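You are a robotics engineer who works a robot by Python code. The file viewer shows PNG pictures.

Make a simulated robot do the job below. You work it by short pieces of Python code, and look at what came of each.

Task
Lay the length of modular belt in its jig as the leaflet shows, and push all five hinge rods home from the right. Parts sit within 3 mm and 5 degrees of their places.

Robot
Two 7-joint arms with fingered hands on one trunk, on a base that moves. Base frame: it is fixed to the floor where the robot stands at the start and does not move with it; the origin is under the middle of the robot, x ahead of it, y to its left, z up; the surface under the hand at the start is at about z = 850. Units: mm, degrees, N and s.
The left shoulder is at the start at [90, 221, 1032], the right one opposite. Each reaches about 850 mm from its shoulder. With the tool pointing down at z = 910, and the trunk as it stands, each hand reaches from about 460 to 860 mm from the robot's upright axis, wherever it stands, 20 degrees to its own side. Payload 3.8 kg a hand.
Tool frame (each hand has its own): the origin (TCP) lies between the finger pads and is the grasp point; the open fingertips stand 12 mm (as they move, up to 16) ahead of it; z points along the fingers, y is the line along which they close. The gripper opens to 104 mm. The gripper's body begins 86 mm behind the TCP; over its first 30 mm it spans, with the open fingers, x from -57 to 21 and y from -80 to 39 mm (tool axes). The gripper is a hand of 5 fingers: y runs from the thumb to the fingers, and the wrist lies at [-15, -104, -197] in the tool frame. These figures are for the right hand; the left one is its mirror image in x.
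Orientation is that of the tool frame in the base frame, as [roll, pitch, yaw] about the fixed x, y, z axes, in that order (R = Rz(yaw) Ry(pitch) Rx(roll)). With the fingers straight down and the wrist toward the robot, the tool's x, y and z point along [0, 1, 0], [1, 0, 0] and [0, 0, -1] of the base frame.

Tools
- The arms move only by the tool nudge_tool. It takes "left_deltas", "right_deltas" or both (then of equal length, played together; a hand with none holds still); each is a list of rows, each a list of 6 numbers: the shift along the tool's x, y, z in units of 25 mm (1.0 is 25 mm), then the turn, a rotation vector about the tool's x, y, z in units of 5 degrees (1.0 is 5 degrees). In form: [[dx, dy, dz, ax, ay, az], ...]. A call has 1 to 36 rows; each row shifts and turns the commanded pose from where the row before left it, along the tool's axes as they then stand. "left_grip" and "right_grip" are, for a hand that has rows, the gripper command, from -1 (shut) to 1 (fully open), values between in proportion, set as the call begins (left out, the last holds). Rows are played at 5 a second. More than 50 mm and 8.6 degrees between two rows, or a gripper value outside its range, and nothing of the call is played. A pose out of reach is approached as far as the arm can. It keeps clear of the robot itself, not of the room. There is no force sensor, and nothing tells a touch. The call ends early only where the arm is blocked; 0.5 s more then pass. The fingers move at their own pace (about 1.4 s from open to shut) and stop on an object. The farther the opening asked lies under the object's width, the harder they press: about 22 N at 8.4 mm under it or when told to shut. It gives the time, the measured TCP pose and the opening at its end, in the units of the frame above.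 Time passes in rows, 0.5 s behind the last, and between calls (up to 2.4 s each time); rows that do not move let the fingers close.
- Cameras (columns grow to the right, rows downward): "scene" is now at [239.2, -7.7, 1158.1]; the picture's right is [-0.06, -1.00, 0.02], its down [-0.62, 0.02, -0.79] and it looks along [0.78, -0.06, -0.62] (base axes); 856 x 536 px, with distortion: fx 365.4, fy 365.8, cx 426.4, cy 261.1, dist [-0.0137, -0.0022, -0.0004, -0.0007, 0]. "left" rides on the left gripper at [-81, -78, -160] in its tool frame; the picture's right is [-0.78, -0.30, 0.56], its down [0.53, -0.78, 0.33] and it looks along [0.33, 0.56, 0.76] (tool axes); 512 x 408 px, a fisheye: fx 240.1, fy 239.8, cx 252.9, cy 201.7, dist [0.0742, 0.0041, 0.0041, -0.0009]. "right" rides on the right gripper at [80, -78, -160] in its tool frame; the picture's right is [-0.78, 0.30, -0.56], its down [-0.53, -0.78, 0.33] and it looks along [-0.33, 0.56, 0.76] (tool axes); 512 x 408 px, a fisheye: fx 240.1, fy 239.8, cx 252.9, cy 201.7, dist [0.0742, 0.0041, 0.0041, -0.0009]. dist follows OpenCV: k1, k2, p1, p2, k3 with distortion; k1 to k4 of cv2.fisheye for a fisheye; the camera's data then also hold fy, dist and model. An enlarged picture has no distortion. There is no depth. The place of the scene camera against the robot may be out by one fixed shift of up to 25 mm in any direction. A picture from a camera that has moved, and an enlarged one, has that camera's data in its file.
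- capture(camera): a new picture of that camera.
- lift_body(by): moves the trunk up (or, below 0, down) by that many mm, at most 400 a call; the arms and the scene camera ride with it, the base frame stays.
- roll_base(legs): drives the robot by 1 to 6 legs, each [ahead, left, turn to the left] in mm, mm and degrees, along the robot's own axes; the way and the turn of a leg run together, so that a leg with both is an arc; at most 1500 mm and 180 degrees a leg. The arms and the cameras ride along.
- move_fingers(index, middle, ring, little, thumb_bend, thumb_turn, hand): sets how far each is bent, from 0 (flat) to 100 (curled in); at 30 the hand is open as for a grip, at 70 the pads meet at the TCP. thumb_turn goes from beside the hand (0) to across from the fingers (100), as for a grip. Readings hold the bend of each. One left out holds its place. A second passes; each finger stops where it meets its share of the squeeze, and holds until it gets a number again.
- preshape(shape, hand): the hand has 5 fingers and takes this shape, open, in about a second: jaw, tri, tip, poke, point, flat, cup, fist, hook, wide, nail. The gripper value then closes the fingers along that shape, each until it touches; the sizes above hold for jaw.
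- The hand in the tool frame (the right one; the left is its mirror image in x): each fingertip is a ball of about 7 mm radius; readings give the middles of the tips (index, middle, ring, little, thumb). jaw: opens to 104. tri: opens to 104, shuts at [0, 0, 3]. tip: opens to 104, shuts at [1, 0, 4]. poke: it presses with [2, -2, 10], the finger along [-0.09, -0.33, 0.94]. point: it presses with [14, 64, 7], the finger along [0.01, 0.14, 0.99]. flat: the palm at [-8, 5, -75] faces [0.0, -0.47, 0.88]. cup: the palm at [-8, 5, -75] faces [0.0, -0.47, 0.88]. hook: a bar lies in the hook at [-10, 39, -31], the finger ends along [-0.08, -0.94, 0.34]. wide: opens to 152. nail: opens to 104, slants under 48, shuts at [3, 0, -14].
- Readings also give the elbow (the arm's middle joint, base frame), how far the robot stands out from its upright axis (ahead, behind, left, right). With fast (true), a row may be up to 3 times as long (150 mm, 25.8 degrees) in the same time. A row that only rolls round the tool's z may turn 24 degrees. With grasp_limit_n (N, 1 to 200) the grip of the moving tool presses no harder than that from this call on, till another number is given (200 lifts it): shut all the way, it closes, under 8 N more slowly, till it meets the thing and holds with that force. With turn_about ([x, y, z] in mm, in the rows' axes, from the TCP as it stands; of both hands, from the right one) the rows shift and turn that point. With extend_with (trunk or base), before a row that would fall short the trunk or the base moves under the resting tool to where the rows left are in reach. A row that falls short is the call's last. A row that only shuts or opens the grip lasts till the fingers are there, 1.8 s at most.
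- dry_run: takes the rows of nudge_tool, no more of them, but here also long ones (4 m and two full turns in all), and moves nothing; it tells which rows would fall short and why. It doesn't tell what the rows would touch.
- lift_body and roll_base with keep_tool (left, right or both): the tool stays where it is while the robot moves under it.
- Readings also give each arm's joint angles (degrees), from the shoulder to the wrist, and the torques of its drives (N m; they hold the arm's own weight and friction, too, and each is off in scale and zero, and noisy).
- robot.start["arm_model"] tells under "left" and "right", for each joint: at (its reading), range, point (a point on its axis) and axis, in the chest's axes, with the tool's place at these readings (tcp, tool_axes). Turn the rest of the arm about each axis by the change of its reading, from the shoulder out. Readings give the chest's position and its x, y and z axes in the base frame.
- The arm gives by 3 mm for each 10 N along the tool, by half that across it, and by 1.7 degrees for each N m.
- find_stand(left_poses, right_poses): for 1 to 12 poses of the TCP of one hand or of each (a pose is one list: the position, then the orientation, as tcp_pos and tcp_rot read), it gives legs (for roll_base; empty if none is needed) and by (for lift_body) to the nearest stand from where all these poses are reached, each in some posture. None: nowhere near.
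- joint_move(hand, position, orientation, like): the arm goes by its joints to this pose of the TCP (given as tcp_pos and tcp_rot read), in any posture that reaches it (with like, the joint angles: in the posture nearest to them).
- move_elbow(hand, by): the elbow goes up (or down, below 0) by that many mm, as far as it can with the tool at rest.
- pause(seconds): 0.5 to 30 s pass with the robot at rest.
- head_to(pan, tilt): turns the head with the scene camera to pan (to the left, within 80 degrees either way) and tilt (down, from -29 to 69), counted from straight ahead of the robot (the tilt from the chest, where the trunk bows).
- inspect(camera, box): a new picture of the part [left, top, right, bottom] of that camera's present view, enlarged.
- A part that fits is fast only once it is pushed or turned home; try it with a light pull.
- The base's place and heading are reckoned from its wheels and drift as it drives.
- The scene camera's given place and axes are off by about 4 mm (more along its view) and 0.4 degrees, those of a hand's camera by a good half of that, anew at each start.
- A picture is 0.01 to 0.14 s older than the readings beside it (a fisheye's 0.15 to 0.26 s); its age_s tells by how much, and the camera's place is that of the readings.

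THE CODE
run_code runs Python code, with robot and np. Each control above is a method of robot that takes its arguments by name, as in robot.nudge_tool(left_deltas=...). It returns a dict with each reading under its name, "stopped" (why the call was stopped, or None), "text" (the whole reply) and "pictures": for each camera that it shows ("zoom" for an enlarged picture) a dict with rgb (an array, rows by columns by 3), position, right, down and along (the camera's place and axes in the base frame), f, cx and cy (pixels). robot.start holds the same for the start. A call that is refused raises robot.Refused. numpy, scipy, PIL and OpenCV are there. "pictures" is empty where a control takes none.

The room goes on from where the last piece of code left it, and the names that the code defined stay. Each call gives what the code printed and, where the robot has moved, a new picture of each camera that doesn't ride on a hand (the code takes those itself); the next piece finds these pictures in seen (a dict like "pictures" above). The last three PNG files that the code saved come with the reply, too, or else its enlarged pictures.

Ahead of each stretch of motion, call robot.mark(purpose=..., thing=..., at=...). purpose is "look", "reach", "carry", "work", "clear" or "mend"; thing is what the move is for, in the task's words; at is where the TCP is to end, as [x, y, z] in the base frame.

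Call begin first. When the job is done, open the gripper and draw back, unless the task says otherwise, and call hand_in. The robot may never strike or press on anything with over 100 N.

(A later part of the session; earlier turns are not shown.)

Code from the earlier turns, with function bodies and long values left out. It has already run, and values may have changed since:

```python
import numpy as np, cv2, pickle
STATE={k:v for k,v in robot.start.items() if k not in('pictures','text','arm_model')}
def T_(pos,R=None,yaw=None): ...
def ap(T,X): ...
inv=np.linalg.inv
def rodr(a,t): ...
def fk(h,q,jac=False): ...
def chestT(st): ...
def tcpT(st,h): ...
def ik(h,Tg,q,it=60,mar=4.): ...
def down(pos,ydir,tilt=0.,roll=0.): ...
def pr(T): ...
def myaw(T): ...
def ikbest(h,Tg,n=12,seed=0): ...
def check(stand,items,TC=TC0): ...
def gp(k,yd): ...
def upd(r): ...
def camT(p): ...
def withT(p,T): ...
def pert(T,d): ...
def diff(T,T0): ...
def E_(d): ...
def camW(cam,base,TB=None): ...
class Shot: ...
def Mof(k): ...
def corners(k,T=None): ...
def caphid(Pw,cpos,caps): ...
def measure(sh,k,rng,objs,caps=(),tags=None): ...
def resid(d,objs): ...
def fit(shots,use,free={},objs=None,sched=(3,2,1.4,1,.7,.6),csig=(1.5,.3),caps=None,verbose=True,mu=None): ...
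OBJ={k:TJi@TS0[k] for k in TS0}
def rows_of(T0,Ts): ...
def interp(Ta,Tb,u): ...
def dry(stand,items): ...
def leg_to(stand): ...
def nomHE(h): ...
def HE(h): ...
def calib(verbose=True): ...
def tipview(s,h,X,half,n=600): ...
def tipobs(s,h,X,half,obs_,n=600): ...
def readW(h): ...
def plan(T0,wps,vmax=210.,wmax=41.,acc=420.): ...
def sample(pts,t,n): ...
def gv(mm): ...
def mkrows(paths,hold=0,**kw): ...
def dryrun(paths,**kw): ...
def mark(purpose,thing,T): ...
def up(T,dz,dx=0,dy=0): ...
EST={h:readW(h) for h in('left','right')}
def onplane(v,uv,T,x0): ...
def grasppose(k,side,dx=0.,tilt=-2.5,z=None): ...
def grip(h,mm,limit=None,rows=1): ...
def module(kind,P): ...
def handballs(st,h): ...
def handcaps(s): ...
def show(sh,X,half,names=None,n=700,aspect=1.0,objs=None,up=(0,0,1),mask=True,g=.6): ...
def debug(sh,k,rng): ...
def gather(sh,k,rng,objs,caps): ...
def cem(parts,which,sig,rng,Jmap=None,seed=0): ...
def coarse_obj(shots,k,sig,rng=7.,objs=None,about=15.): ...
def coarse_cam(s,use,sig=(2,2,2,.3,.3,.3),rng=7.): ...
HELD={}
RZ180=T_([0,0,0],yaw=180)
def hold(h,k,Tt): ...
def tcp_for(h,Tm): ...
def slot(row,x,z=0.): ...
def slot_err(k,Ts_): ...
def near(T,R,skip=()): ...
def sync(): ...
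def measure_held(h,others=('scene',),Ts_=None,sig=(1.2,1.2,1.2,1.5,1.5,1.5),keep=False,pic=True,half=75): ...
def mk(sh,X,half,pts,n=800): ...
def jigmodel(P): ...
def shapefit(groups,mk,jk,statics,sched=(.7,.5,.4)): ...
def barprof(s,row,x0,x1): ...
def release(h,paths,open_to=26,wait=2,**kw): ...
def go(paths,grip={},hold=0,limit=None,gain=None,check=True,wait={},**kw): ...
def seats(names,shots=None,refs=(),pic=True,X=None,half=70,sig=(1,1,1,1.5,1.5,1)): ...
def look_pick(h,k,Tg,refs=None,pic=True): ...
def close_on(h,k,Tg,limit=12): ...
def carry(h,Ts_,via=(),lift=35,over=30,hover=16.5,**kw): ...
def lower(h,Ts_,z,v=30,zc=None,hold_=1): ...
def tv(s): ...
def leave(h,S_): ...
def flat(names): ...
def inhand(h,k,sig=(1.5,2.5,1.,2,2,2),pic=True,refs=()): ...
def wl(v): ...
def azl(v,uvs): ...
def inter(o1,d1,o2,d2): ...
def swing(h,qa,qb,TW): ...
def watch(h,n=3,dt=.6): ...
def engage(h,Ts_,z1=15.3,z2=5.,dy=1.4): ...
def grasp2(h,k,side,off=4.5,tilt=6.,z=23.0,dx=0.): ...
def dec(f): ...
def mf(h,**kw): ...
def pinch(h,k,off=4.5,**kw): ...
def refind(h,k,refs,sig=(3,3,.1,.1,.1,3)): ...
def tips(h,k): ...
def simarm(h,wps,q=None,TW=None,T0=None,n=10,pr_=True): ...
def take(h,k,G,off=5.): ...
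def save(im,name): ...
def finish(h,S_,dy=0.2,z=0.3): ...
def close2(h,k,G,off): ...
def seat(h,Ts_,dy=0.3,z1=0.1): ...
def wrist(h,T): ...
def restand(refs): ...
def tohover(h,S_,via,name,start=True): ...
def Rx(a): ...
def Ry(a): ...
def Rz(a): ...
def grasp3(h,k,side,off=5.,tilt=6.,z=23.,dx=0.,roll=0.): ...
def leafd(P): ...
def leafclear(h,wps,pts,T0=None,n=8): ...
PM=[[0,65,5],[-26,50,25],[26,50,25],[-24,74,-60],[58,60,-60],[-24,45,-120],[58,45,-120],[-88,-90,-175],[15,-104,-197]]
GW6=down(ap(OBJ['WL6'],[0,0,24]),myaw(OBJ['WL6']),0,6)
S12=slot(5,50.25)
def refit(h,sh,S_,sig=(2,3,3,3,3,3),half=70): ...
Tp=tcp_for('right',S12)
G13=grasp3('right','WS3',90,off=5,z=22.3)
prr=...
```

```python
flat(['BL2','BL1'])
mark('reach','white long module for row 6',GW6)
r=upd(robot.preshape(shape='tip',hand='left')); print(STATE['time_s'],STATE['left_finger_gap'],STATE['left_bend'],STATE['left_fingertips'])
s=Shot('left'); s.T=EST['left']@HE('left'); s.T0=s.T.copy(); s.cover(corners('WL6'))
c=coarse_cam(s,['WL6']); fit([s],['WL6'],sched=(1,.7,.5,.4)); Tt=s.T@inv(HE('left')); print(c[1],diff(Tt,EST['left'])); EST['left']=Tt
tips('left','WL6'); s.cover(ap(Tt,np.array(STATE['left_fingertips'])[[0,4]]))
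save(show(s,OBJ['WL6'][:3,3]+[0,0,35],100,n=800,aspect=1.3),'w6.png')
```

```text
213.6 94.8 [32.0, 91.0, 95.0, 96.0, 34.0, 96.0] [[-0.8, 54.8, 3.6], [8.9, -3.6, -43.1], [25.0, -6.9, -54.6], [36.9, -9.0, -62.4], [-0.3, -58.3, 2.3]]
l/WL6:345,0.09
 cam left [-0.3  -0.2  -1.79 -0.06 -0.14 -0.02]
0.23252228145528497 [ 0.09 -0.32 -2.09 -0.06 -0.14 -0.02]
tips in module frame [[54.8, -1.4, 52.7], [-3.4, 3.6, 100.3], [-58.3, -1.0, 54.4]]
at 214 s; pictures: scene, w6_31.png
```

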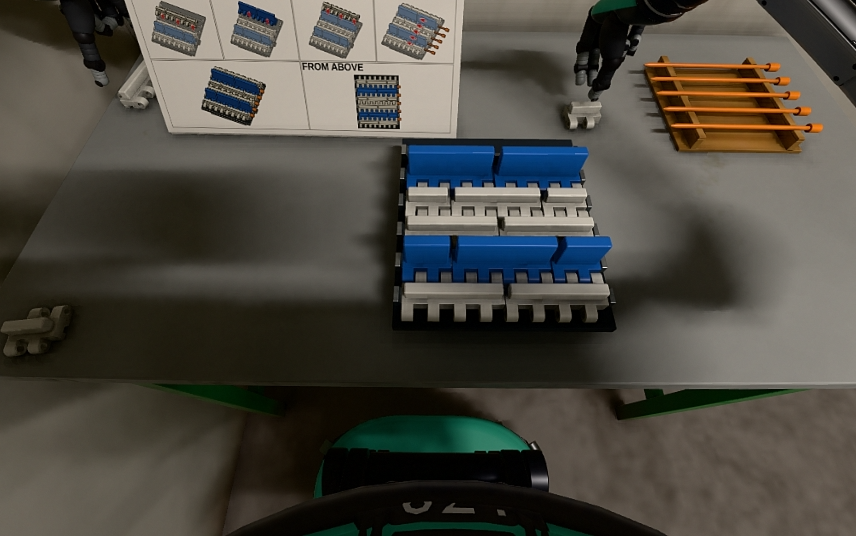

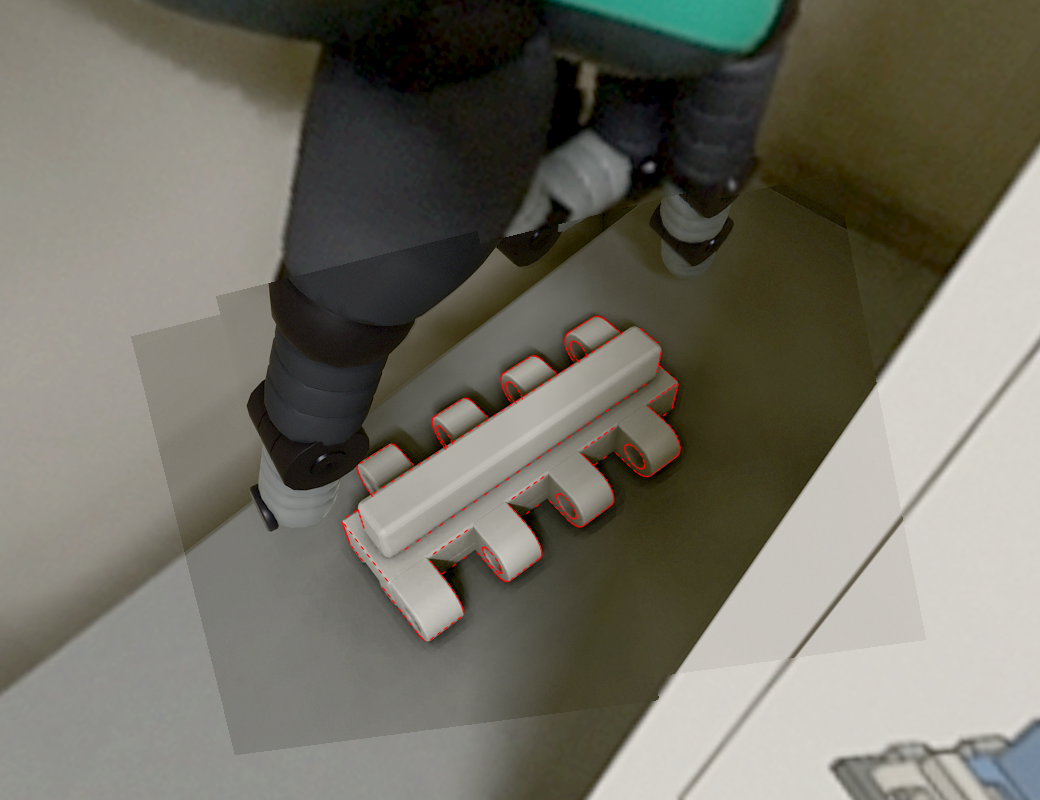

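```python
GW6=down(ap(OBJ['WL6'],[0.8,0,23.6]),myaw(OBJ['WL6']),-0.5,6)
GW6=GW6@T_([0.3,0,0])
go({'left':[(up(GW6,16),35,3),(GW6,30)]},grip={'left':104},hold=2,limit=15)
print(STATE['left_fingertips'],STATE['left_bend'])
def lookk(h,k,half=80):
    s=Shot(h); s.T=EST[h]@HE(h); s.T0=s.T.copy(); s.cover(corners(k))
    c=coarse_cam(s,[k],sig=(1.5,1.5,1.5,.2,.2,.2)); fit([s],[k],sched=(1,.7,.5,.4)); Tt=s.T@inv(HE(h)); print('%.2f'%c[1],diff(Tt,EST[h])); EST[h]=Tt
    tips(h,k); s.cover(ap(Tt,np.array(STATE[h+'_fingertips'])[[0,4]]))
    save(show(s,OBJ[k][:3,3]+[0,0,20],half,n=800,aspect=1.3),'w6.png')
lookk('left','WL6',70)
```

```text
left rows 8 at [-530.   285.   -21.2] err [ 0.96  0.06 -0.01  0.07 -0.21  0.11] gap 98.7 elbow [-505. -149.  202.]
[[-0.4, 57.6, 2.3], [8.6, -3.9, -46.6], [25.0, -6.9, -54.6], [36.9, -9.0, -62.4], [-0.8, -60.2, 2.0]] [31.0, 93.0, 95.0, 96.0, 34.0, 97.0]
l/WL6:288,0.07
 cam left [-0.14 -0.73 -0.34  0.26 -0.29 -0.09]
0.35 [ 0.73  0.07 -0.34  0.26 -0.29 -0.09]
tips in module frame [[58.6, -0.7, 21.8], [-3.6, 3.5, 70.5], [-59.2, -0.9, 20.4]]
at 216 s; pictures: scene, w6_32.png
```

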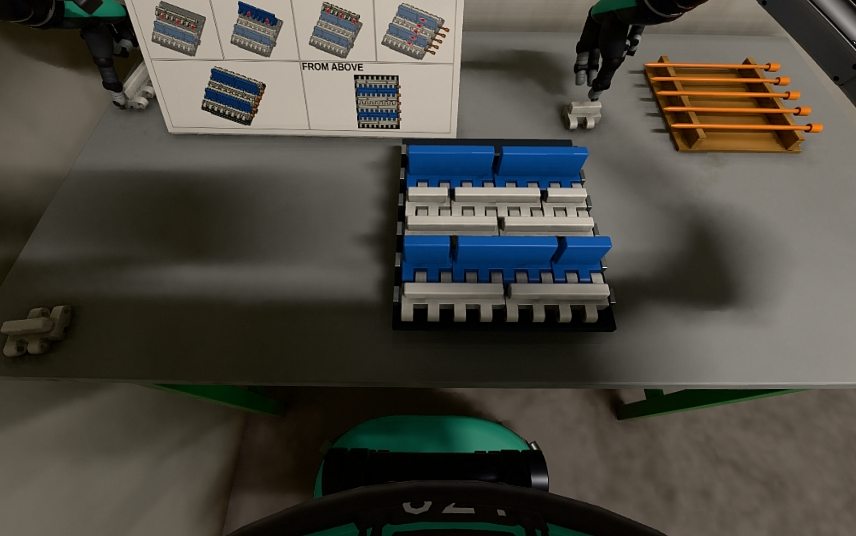

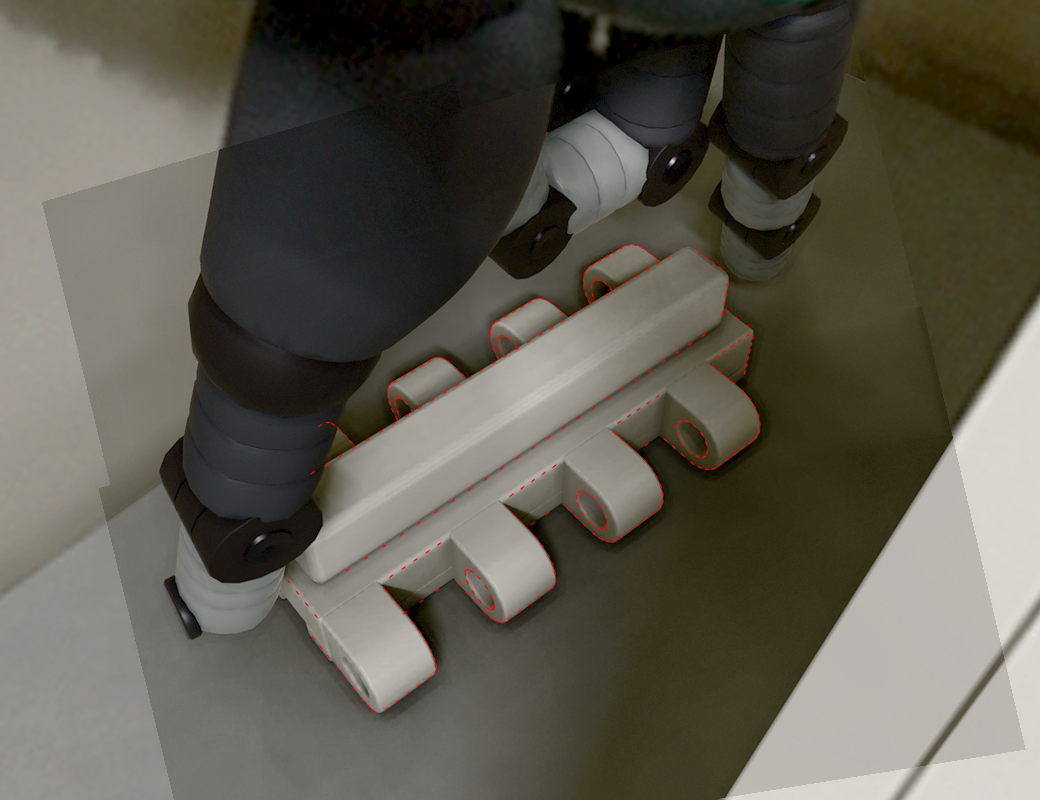

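```python
Gc=pert(EST['left'],np.array([-.7,0,-.3,0,0,0]))
r=upd(robot.nudge_tool(left_deltas=rows_of(EST['left'],[Gc])+[[0]*6]*4,left_grip=-1,grasp_limit_n=15)); EST['left']=Gc
print(STATE['time_s'],STATE['left_finger_gap'],STATE['left_bend'],STATE['left_fingertips'])
inhand('left','WL6',sig=(2,2,1,2,2,3)); tips('left','WL6'); print(pr(OBJ['WL6']))
```

```text
217.5 87.0 [35.0, 100.0, 100.0, 100.0, 39.0, 98.0] [[0.5, 52.1, 3.8], [7.2, -4.1, -58.2], [24.7, -6.0, -63.1], [35.8, -6.3, -70.3], [0.2, -50.6, 3.2]]
l/WL6:283,0.06
 cam left [-0.  0. -0.  0. -0. -0.]
 score 0.34 moved [-0.34  1.59 -0.14 -0.06  0.11 -0.02] in hand [-2.05  0.33 23.05] [35.0, 100.0, 100.0, 100.0, 39.0, 98.0]
tips in module frame [[51.5, 0.6, 20.2], [-5.7, 1.2, 81.7], [-51.2, 0.3, 19.2]]
[-530.2, 285.8, -45.0, 0.1, 0.1, 82.3]
at 218 s; pictures: scene, h5_33.png
```

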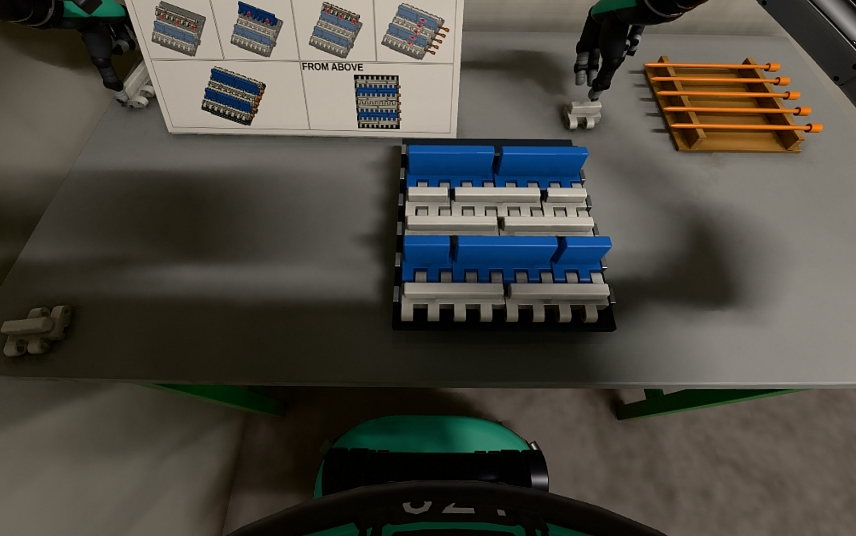

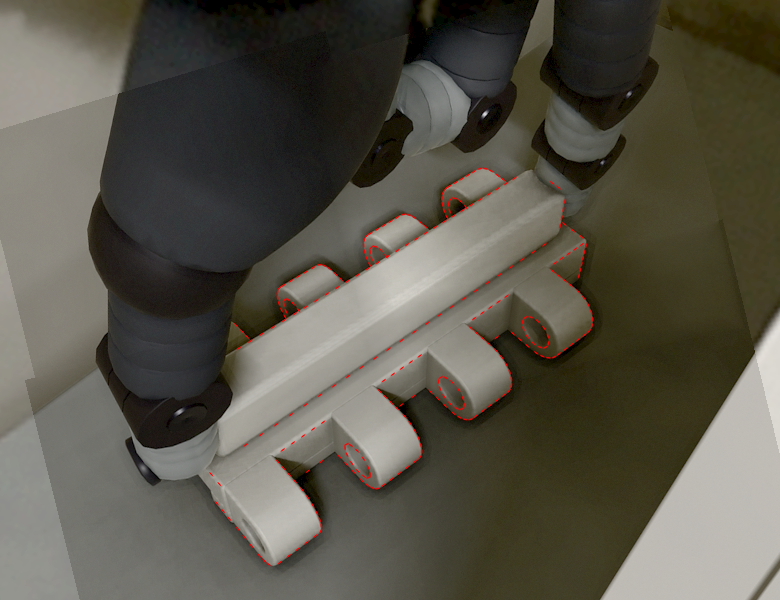

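```python
def tcp_for(h,Tm):
    k,Gm=HELD[h]; a=Tm@inv(Gm); b=Tm@RZ180@inv(Gm)
    f=(lambda T:T[0,1]) if k=='WL6' else (lambda T:T[1,1])
    return a if f(a)>f(b) else b
S13=slot(6,0.2); print(pr(tcp_for('left',S13)))
mark('carry','white long module to row 6',tcp_for('left',S13))
go({'left':[(up(EST['left'],10),25)]},hold=2)
watch('left',n=1); tips('left','WL6'); save(np.zeros((8,8,3),np.uint8),'x.png')
```

```text
[-0.5, 94.8, 23.1, 179.1, -5.6, 90.0]
left rows 5 at [-530.   285.1  -11.8] err [-1.43  0.39  1.53 -0.1   0.06  0.19] gap 87.0 elbow [-506. -148.  208.]
218.8 0.42 [ 0.04  0.02  0.04 -0.11  0.11  0.14] [  0.5  52.1   3.8   8.2  -1.8 -57.7   0.2 -50.6   3.2] 87.0
tips in module frame [[51.5, 0.7, 20.1], [-3.2, 2.4, 81.4], [-51.2, 0.2, 19.3]]
at 219 s; pictures: scene, x_34.png
```

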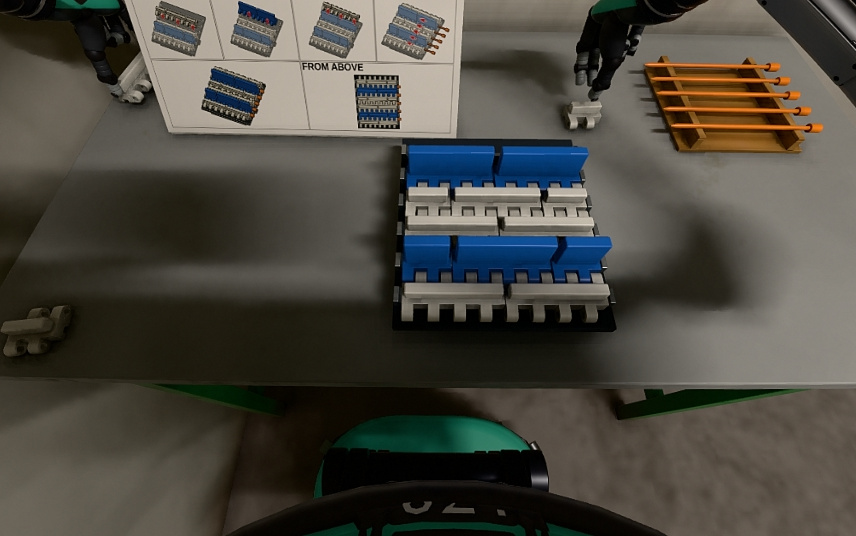

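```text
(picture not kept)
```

```python
mark('reach','white short module for row 6',G13)
mf('right',index=72,middle=72,thumb_bend=48)
look_pick('right','WS3',up(G13,26),pic=False); tips('right','WS3')
G13=grasp3('right','WS3',90,off=5,z=22.2)
go({'right':[(G13,45)]},hold=2,limit=17)
look_pick('right','WS3',G13); tips('right','WS3')
```

```text
t 219.6 gap 25.0 [72.0, 72.0, 95.0, 96.0, 58.0, 100.0] [[6.0, 2.9, 1.7], [-11.1, 2.6, -0.2], [-5.1, -35.9, 2.7]]
r/WS3:179,0.08
 cam right [-0.38 -0.13 -1.02 -0.01  0.08  0.03]
 score 0.28 tcp vision-est [-0.3  -0.61 -0.43  0.17  0.29 -0.15] tcp-grasp [-0.45  0.53 -0.54  0.35  0.5  -0.28]
tips in module frame [[-8.6, 16.6, 46.3], [8.5, 16.4, 48.0], [2.3, -22.2, 49.0]]
right rows 6 at [149.7 228.  -22. ] err [ 1.38 -0.14  0.08 -0.21  0.09  0.23] gap 24.5 elbow [ 335. -137.  132.]
r/WS3:144,0.09
 cam right [ 0.12 -0.79 -0.41 -0.08  0.05 -0.05]
 score 0.25 tcp vision-est [ 0.55 -1.01 -0.1  -0.28  0.01  0.24] tcp-grasp [ 0.55 -1.01 -0.1  -0.28  0.01  0.24]
tips in module frame [[-7.8, 13.7, 21.8], [9.4, 14.9, 22.4], [3.5, -23.7, 23.8]]
at 221 s; pictures: scene, g1_35.png
```

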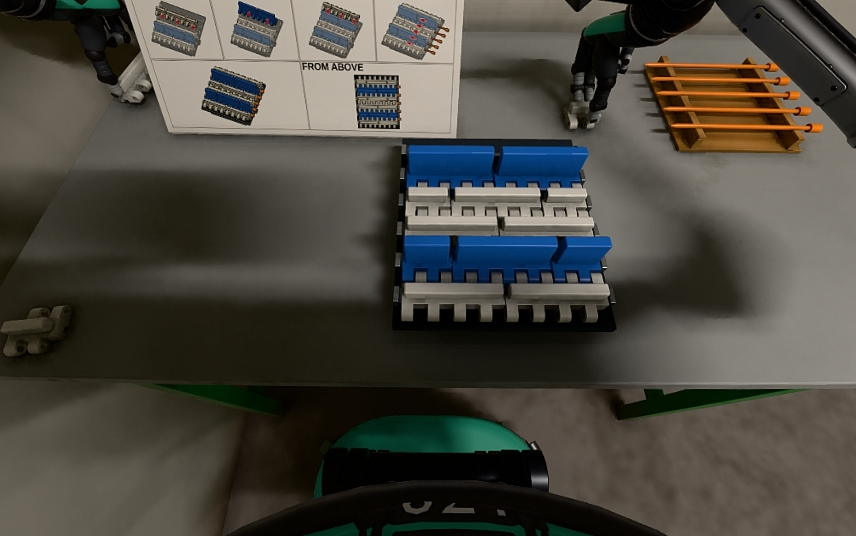

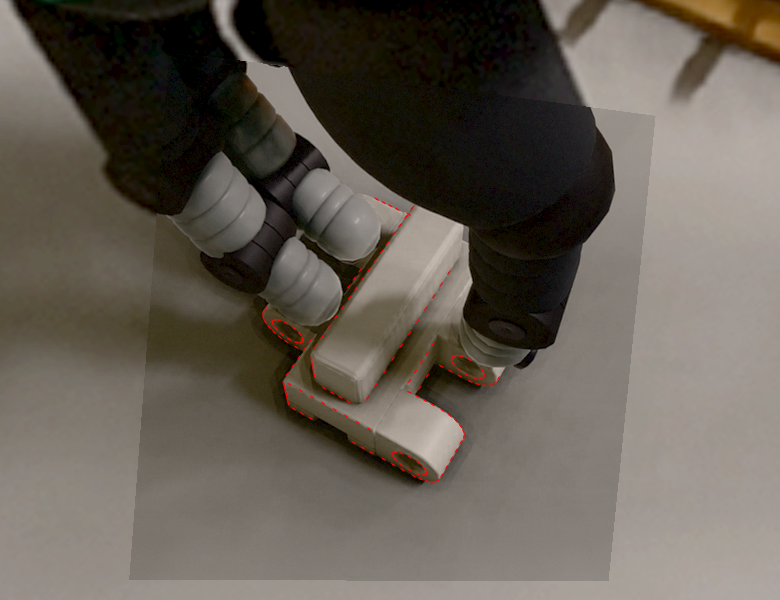

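```python
y0=np.array(STATE['right_fingertips'])[:2,1].mean(); pinch('right','WS3',off=6); tips('right','WS3'); print('pushed back',np.array(STATE['right_fingertips'])[:2,1].mean()-y0)
Tp=tcp_for('left',S13)
back=[(up(EST['left'],45,dx=-2),110,25),(down([-534,225,130],92,5,6),170,35),(down([-450,190,170],102,9,5),180,45),(down([-310,165,150],75,8,4),190,70),(up(Tp,52,dx=-70,dy=32),190,40),(up(Tp,32,dy=10,dx=-4),120,9),(up(Tp,23,dy=3),70,2),(up(Tp,18.5,dy=2.8),35)]
o=simarm('left',back); print(min(p[2][3][0] for p in o),leafclear('left',back,PM))
wr=down([215,140,-10],90,6)
prr=[(up(EST['right'],7),25,3),(up(EST['right'],14,dx=15,dy=-25),70,15),(wr,80)]
print(dryrun({'left':back,'right':prr}))
```

```text
t 222.4 gap 8.6 [71.0, 71.0, 95.0, 96.0, 70.0, 100.0] [[6.8, 5.0, 2.7], [-10.6, 5.4, 2.3], [-1.2, -17.1, 3.8]]
r/WS3:133,0.08
 cam right [ 0.  0. -0.  0. -0. -0.]
 score 0.17 moved [-0.82 -0.23 -1.38 -0.45 -0.11  3.47] in hand [-0.84 -3.77 24.47] [71.0, 71.0, 95.0, 96.0, 70.0, 100.0]
tips in module frame [[-7.0, 11.4, 20.8], [10.4, 10.8, 21.1], [-0.2, -11.2, 21.9]]
pushed back 3.1
[-532.  285.   33.] q [ 82.  56. -68.  57.  78. -54. -10.] e 0.0 elbow [-512. -150.  221.] wrist [-542.  178.  229.]
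[-534.  225.  130.] q [ 92.  64. -68.  73.  72. -74.   7.] e 0.2 elbow [-537. -181.  256.] wrist [-525.  138.  336.]
[-450.  190.  170.] q [ 96.  62. -69.  87.  69. -89.  31.] e 0.2 elbow [-532. -173.  269.] wrist [-433.  120.  382.]
[-310.  165.  150.] q [ 93.  58. -68. 102.  75. -84.  25.] e 0.2 elbow [-521. -157.  258.] wrist [-331.   92.  360.]
[-70. 127.  75.] q [ 82.  34. -69.  93.  95. -69. -37.] e 0.0 elbow [-427.  -82.  204.] wrist [-178.  123.  271.]
[ -4. 105.  55.] q [ 82.  26. -73.  94.  89. -65. -29.] e 0.1 elbow [-390.  -67.  197.] wrist [-112.  101.  251.]
[-0. 98. 46.] q [ 81.  26. -74.  95.  88. -64. -28.] e 0.0 elbow [-390.  -68.  192.] wrist [-108.   94.  242.]
[-0. 98. 42.] q [ 81.  26. -74.  95.  88. -63. -28.] e 0.0 elbow [-391.  -68.  190.] wrist [-108.   93.  238.]
-537.5551429123128 [ 37.  24.  40.  31.  56.  36.  95. 100. 144.]
(27, 'every row is in reach')
at 222 s; pictures: scene, h2_36.png
```

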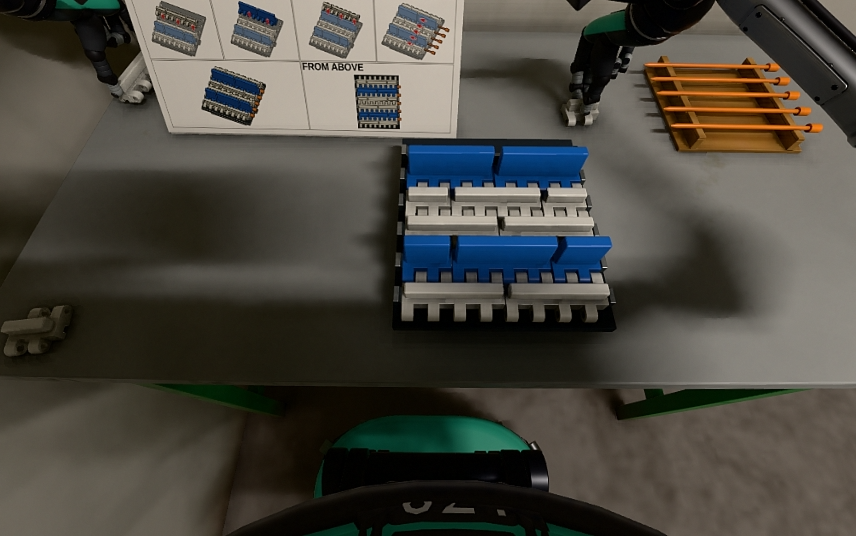

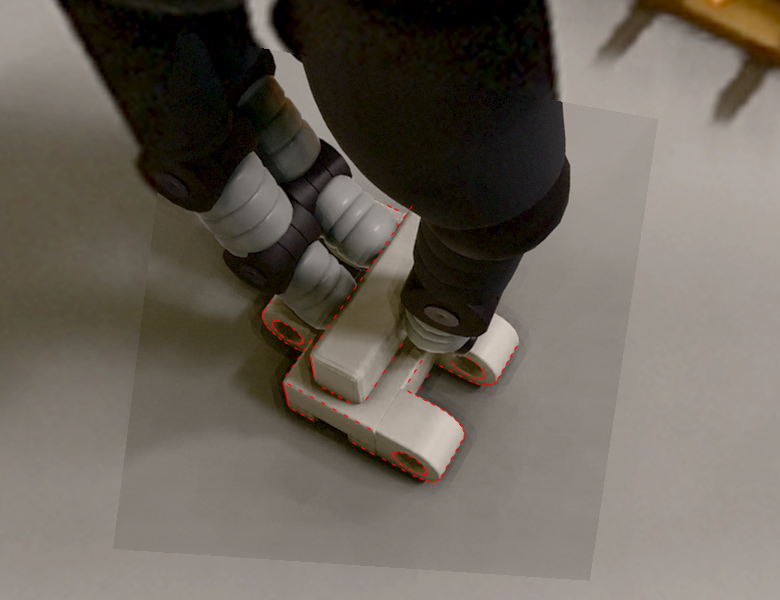

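```python
mark('carry','white long module to row 6',Tp)
go({'left':back,'right':prr},hold=2)
print(STATE['left_fingertips'],STATE['right_fingertips']); sync()
if STATE['left_finger_gap']>80: sh=measure_held('left',Ts_=S13,others=('scene',),half=70)
```

```text
left rows 29 at [-0.5 97.6 41.7] err [ 0.84  1.88 -2.28 -0.24  0.27  0.31] gap 86.9 elbow [-387.  -67.  190.]
right rows 29 at [215. 140. -10.] err [ 0.59  1.14  0.29 -0.1  -0.2   0.13] gap 8.0 elbow [ 406. -214.  162.]
[[0.5, 52.1, 3.8], [8.2, -1.8, -57.7], [24.8, -3.5, -65.1], [37.5, -5.7, -69.5], [0.2, -50.6, 3.2]] [[6.0, 6.3, 2.3], [-10.6, 5.4, 2.3], [-24.7, -6.7, -54.1], [-35.7, -8.0, -61.1], [0.0, -15.8, 3.7]]
l/J:151,0.13 l/WL3:234,0.12 l/WL4:203,0.09 l/WL5:232,0.10 l/WS2:141,0.11 l/WS4:109,0.08 l/BL1:207,0.12 l/BL2:168,0.08 l/BL3:188,0.14 l/WL6:257,0.05 s/J:234,0.04 s/WL3:150,0.18 s/WL4:150,0.13 s/WL5:193,0.10 s/WS2:121,0.11 s/WS4:114,0.08 s/BL1:160,0.08 s/BL2:150,0.07 s/BL3:173,0.08 s/WL6:129,0.10
 cam left [ 0.18  0.03 -0.03 -0.05  0.06  0.07]
 cam scene [-0.63 -0.12  0.12  0.01 -0.01 -0.  ]
scores 0.23 0.41 tcp vision-est [-0.95  0.11 -0.95 -0.14  0.11  0.1 ] 
 slip in hand [-0.24  0.55  0.31 -0.19 -0.42 -0.01] sd [0.08 0.11 0.13 0.13 0.11 0.07]
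   laid BL1 x -50.43 [-0.33 -0.1   0.59 -0.08  0.05 -0.1 ]
   laid BL2 x 50.71 [ 0.46 -0.32  0.47  0.04 -0.06  0.01]
 module - slot [-0.08  3.55 16.08 -0.67  0.05  0.25]
at 228 s; pictures: scene, p3_37.png
```

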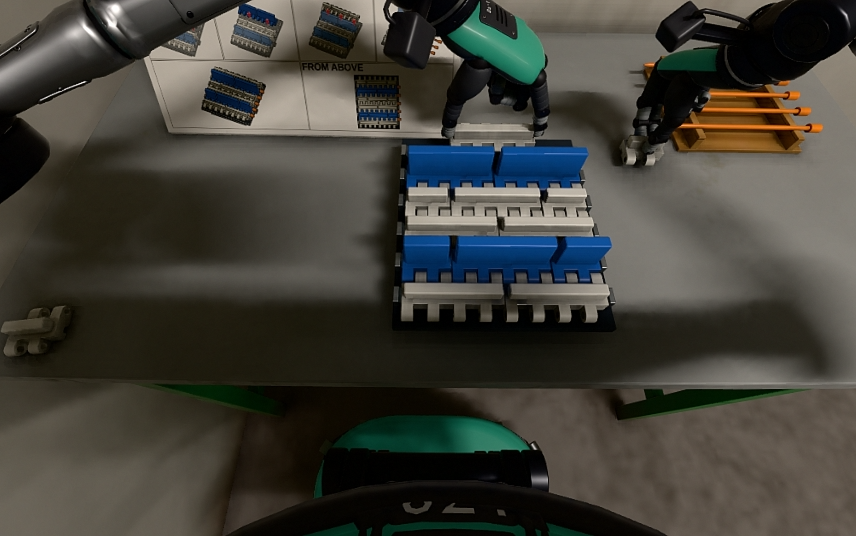

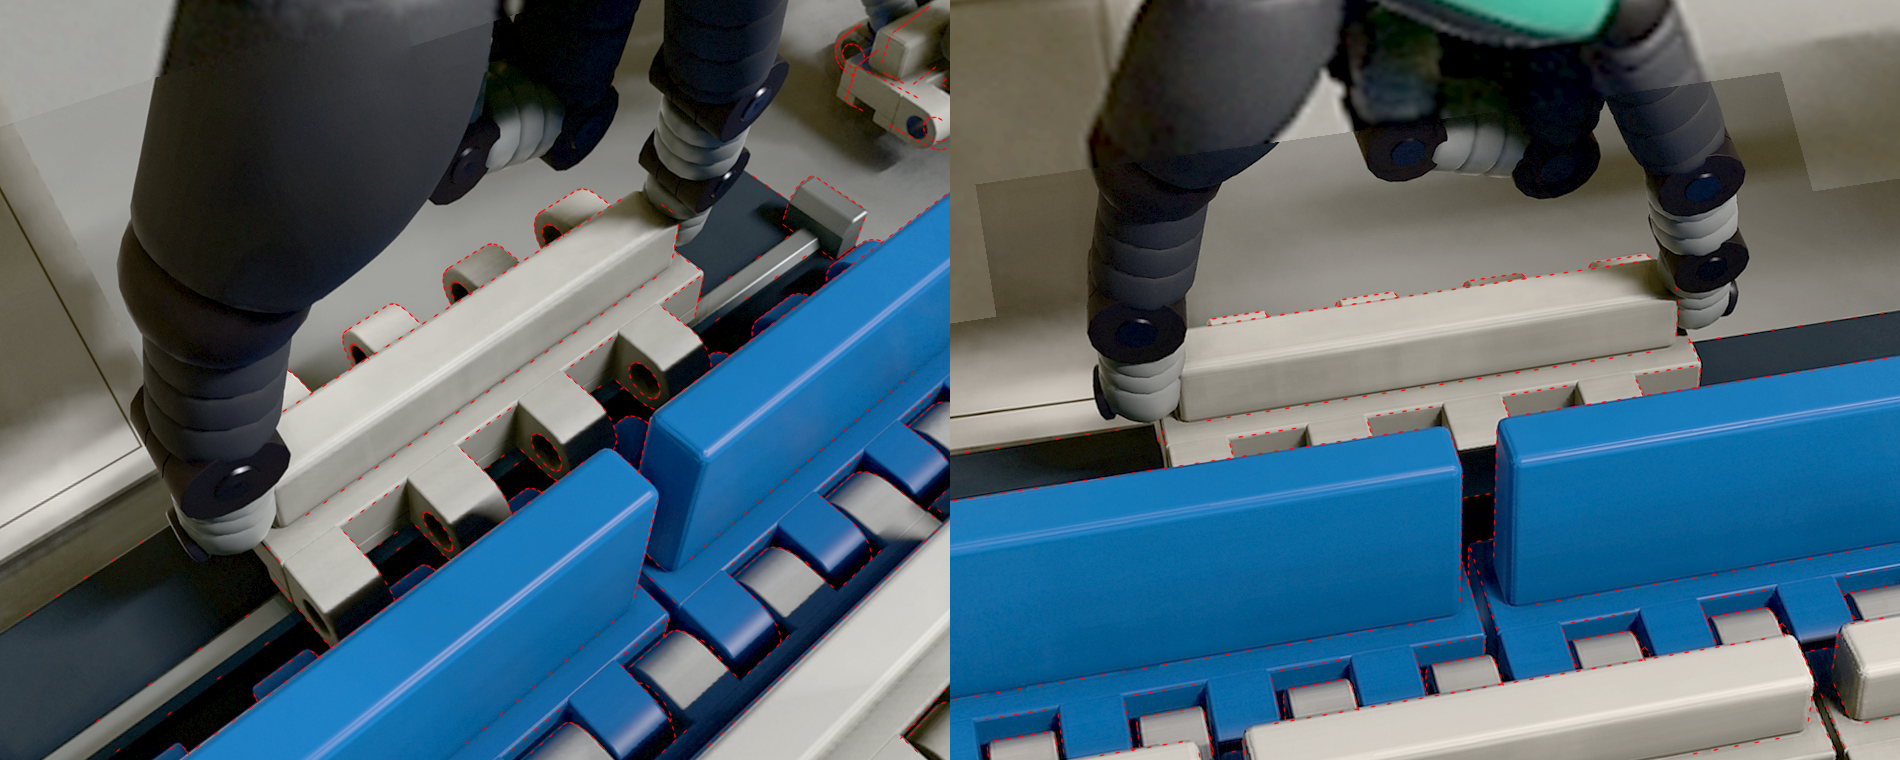

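```python
S13=slot(6,0.14); Tp=tcp_for('left',S13)
go({'left':[(up(Tp,14.6,dy=1.5),12)]},hold=2)
sh=measure_held('left',Ts_=S13,others=('scene',),half=70,pic=False,keep=True); e=slot_err('WL6',S13)
if abs(e[0])<0.45 and abs(e[5])<0.6:
    Tp=tcp_for('left',S13); go({'left':[(up(Tp,5.,dy=1.3),16)]},hold=2)
    sh=measure_held('left',Ts_=S13,others=('scene',),half=70)
```

```text
left rows 6 at [-1.  96.3 38.1] err [-0.99  1.04  0.19 -0.15  0.18 -0.29] gap 86.9 elbow [-388.  -72.  185.]
l/J:151,0.11 l/WL3:240,0.12 l/WL4:203,0.09 l/WL5:237,0.08 l/WS2:149,0.12 l/WS4:109,0.07 l/BL1:203,0.10 l/BL2:170,0.08 l/BL3:184,0.14 l/WL6:232,0.04 s/J:233,0.04 s/WL3:149,0.17 s/WL4:148,0.13 s/WL5:192,0.09 s/WS2:119,0.12 s/WS4:114,0.08 s/BL1:161,0.07 s/BL2:150,0.07 s/BL3:173,0.08 s/WL6:120,0.10
 cam left [-0.35  0.01  0.23 -0.03  0.04 -0.15]
 cam scene [-0.55 -0.17  0.15  0.01 -0.    0.  ]
scores 0.23 0.42 tcp vision-est [-0.41  0.59  0.1  -0.08  0.08 -0.27] 
 slip in hand [ 0.03  0.03 -0.    0.03 -0.01  0.01] sd [0.08 0.11 0.14 0.13 0.11 0.07]
   laid BL1 x -50.42 [-0.32 -0.04  0.66  0.06  0.04 -0.14]
   laid BL2 x 50.69 [ 0.44 -0.31  0.51  0.09 -0.06  0.02]
 module - slot [-0.41  2.08 14.71 -0.1   0.12 -0.28]
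left rows 7 at [-1.  96.1 28.5] err [ 0.72  1.45 -1.    0.33  0.22  0.1 ] gap 86.9 elbow [-388.  -71.  180.]
l/J:142,0.10 l/WL3:243,0.10 l/WL4:206,0.09 l/WL5:235,0.10 l/WS2:146,0.12 l/WS4:107,0.08 l/BL1:178,0.09 l/BL2:148,0.08 l/BL3:171,0.12 l/WL6:192,0.05 s/J:233,0.04 s/WL3:151,0.16 s/WL4:148,0.13 s/WL5:190,0.07 s/WS2:121,0.12 s/WS4:114,0.08 s/BL1:161,0.08 s/BL2:152,0.06 s/BL3:173,0.08 s/WL6:73,0.07
 cam left [ 0.16 -0.92  0.29  0.26  0.11  0.15]
 cam scene [-0.51 -0.17  0.15  0.01  0.01  0.01]
scores 0.24 0.38 tcp vision-est [ 0.    0.64 -0.    0.38  0.15  0.23] 
 slip in hand [-0.05 -0.02  0.04 -0.05 -0.12 -0.03] sd [0.09 0.13 0.16 0.14 0.13 0.09]
   laid BL1 x -50.40 [-0.3   0.01  0.6   0.13  0.01 -0.21]
   laid BL2 x 50.70 [ 0.45 -0.34  0.53  0.12 -0.1   0.02]
 module - slot [-0.08  2.06  4.95  0.26  0.1   0.26]
at 231 s; pictures: scene, p5_38.png
```

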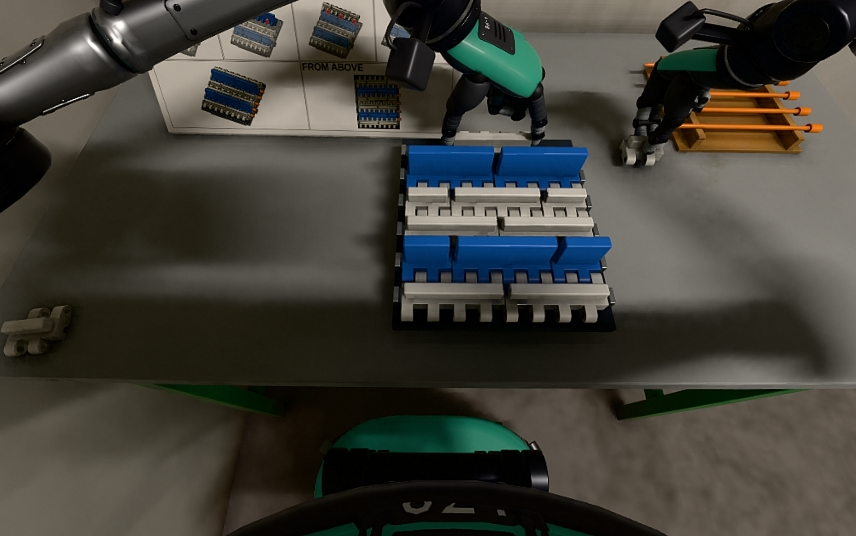

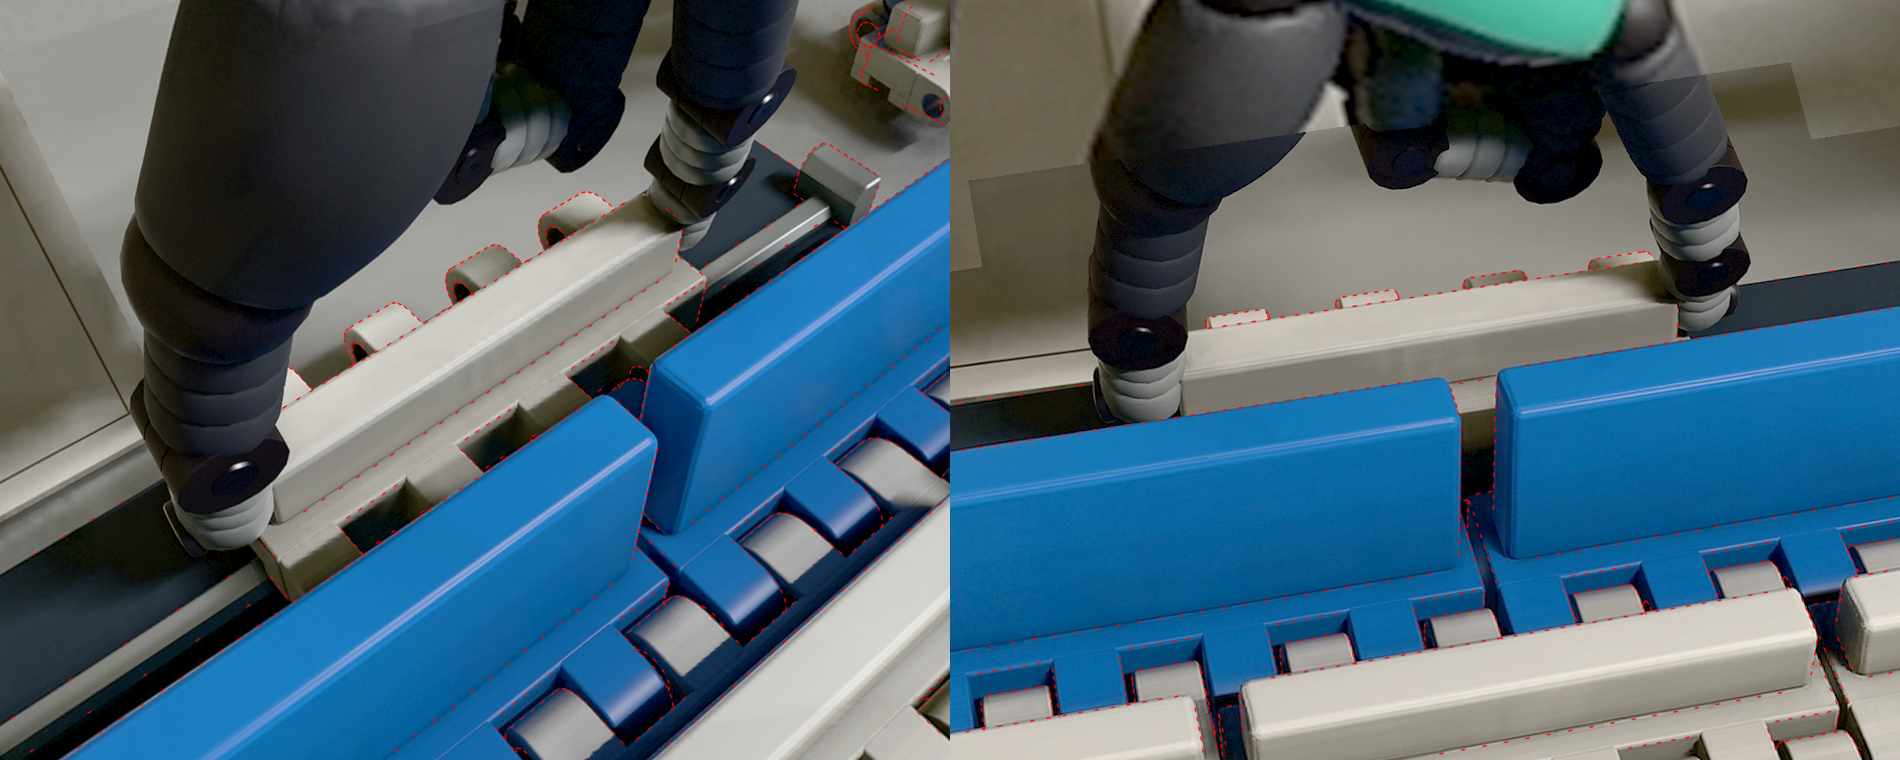

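```python
seat('left',S13,dy=0.1,z1=0.3)
sh=measure_held('left',Ts_=S13,others=('scene',),half=70)
```

```text
left rows 7 at [-1.  94.9 23.8] err [ 1.79  1.07 -0.45 -0.29  0.16  0.23] gap 86.9 elbow [-392.  -73.  182.]
l/J:138,0.09 l/WL3:237,0.12 l/WL4:201,0.09 l/WL5:237,0.08 l/WS2:146,0.13 l/WS4:102,0.07 l/BL1:167,0.10 l/BL2:145,0.05 l/BL3:170,0.11 l/BS2:96,0.07 l/WL6:142,0.05 s/J:231,0.03 s/WL3:151,0.15 s/WL4:149,0.13 s/WL5:191,0.08 s/WS2:120,0.11 s/WS4:114,0.08 s/BL1:161,0.09 s/BL2:151,0.06 s/BL3:173,0.07 s/BS2:107,0.08 s/WL6:69,0.09
 cam left [ 0.65 -0.99  0.91 -0.08  0.08  0.18]
 cam scene [-0.57 -0.18  0.18  0.01  0.    0.  ]
scores 0.24 0.40 tcp vision-est [ 0.32 -0.84  0.55 -0.22  0.07  0.24] 
 slip in hand [-0.31 -0.45 -1.04  0.24  0.23 -0.07] sd [0.1  0.17 0.2  0.15 0.16 0.14]
   laid BL1 x -50.39 [-0.29 -0.02  0.61  0.12 -0.01 -0.19]
   laid BL2 x 50.75 [ 0.5  -0.36  0.49  0.04 -0.11  0.  ]
 module - slot [-0.17 -1.24  1.85  0.01  0.3   0.33]
at 233 s; pictures: scene, p6_39.png
```

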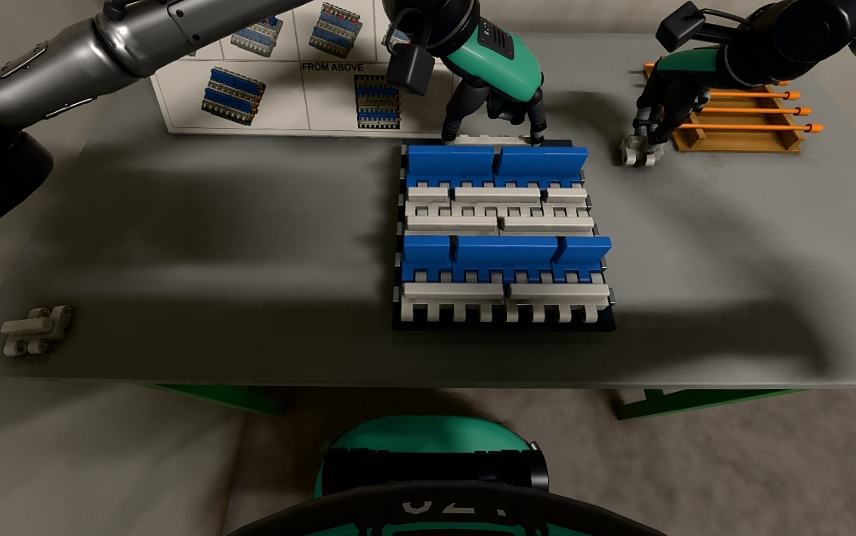

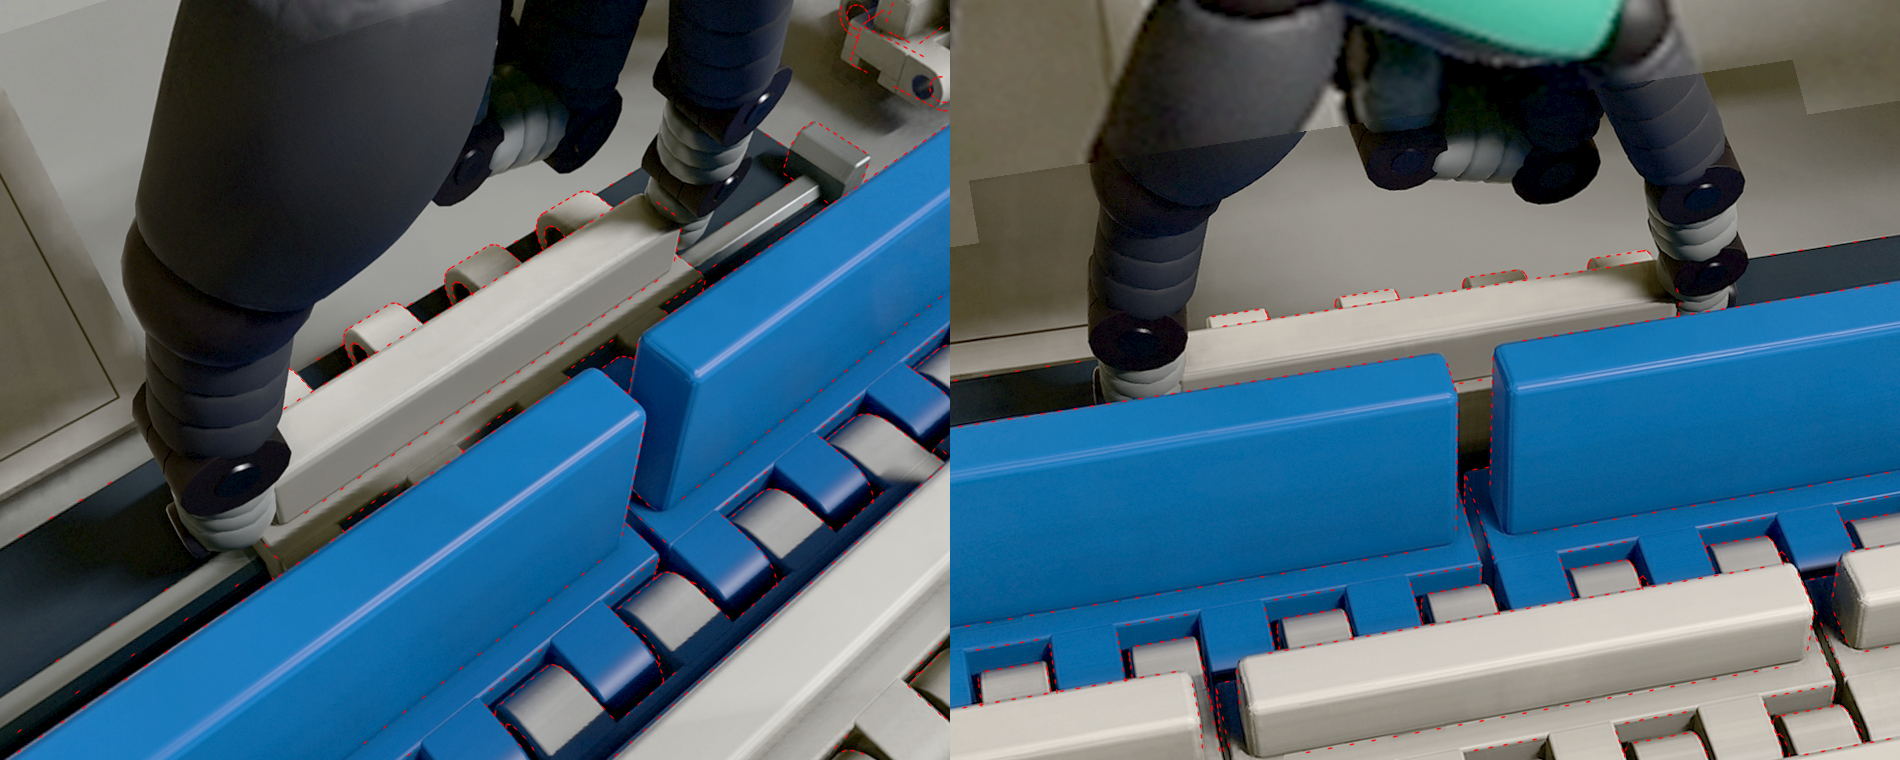

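```python
OBJ['WL6']=pert(OBJ['WL6'],np.array([.25,.25,-.55,0,0,0])); hold('left','WL6',EST['left'])
finish('left',S13,dy=0.0,z=0.3)
sh=measure_held('left',Ts_=S13,others=('scene',),half=70,sig=(.4,.4,.4,.5,.5,.5))
```

```text
left rows 4 at [-0.9 95.  23.4] err [ 1.81  0.86 -0.19 -0.06 -0.11 -0.13] gap 86.9 elbow [-392.  -74.  183.]
l/J:141,0.08 l/WL3:251,0.13 l/WL4:198,0.09 l/WL5:242,0.08 l/WS2:149,0.13 l/WS4:104,0.07 l/BL1:181,0.09 l/BL2:149,0.06 l/BL3:173,0.11 l/BS2:84,0.06 l/WL6:155,0.05 s/J:228,0.03 s/WL3:149,0.15 s/WL4:149,0.12 s/WL5:192,0.09 s/WS2:118,0.10 s/WS4:113,0.07 s/BL1:161,0.09 s/BL2:152,0.07 s/BL3:171,0.07 s/BS2:108,0.09 s/WL6:69,0.06
 cam left [-0.11 -0.06  0.44  0.03 -0.11 -0.08]
 cam scene [-0.43 -0.42  0.07  0.04  0.02  0.01]
scores 0.25 0.41 tcp vision-est [ 0.   -0.35  0.68 -0.01 -0.12 -0.14] 
 slip in hand [ 0.22  0.06  0.27  0.05 -0.1   0.07] sd [0.1  0.16 0.19 0.15 0.16 0.13]
   laid BL1 x -50.38 [-0.28  0.03  0.62  0.15 -0.01 -0.23]
   laid BL2 x 50.76 [ 0.51 -0.33  0.47  0.04 -0.11 -0.  ]
 module - slot [ 0.11 -0.11  0.74 -0.11 -0.06 -0.21]
at 234 s; pictures: scene, p0_40.png
```

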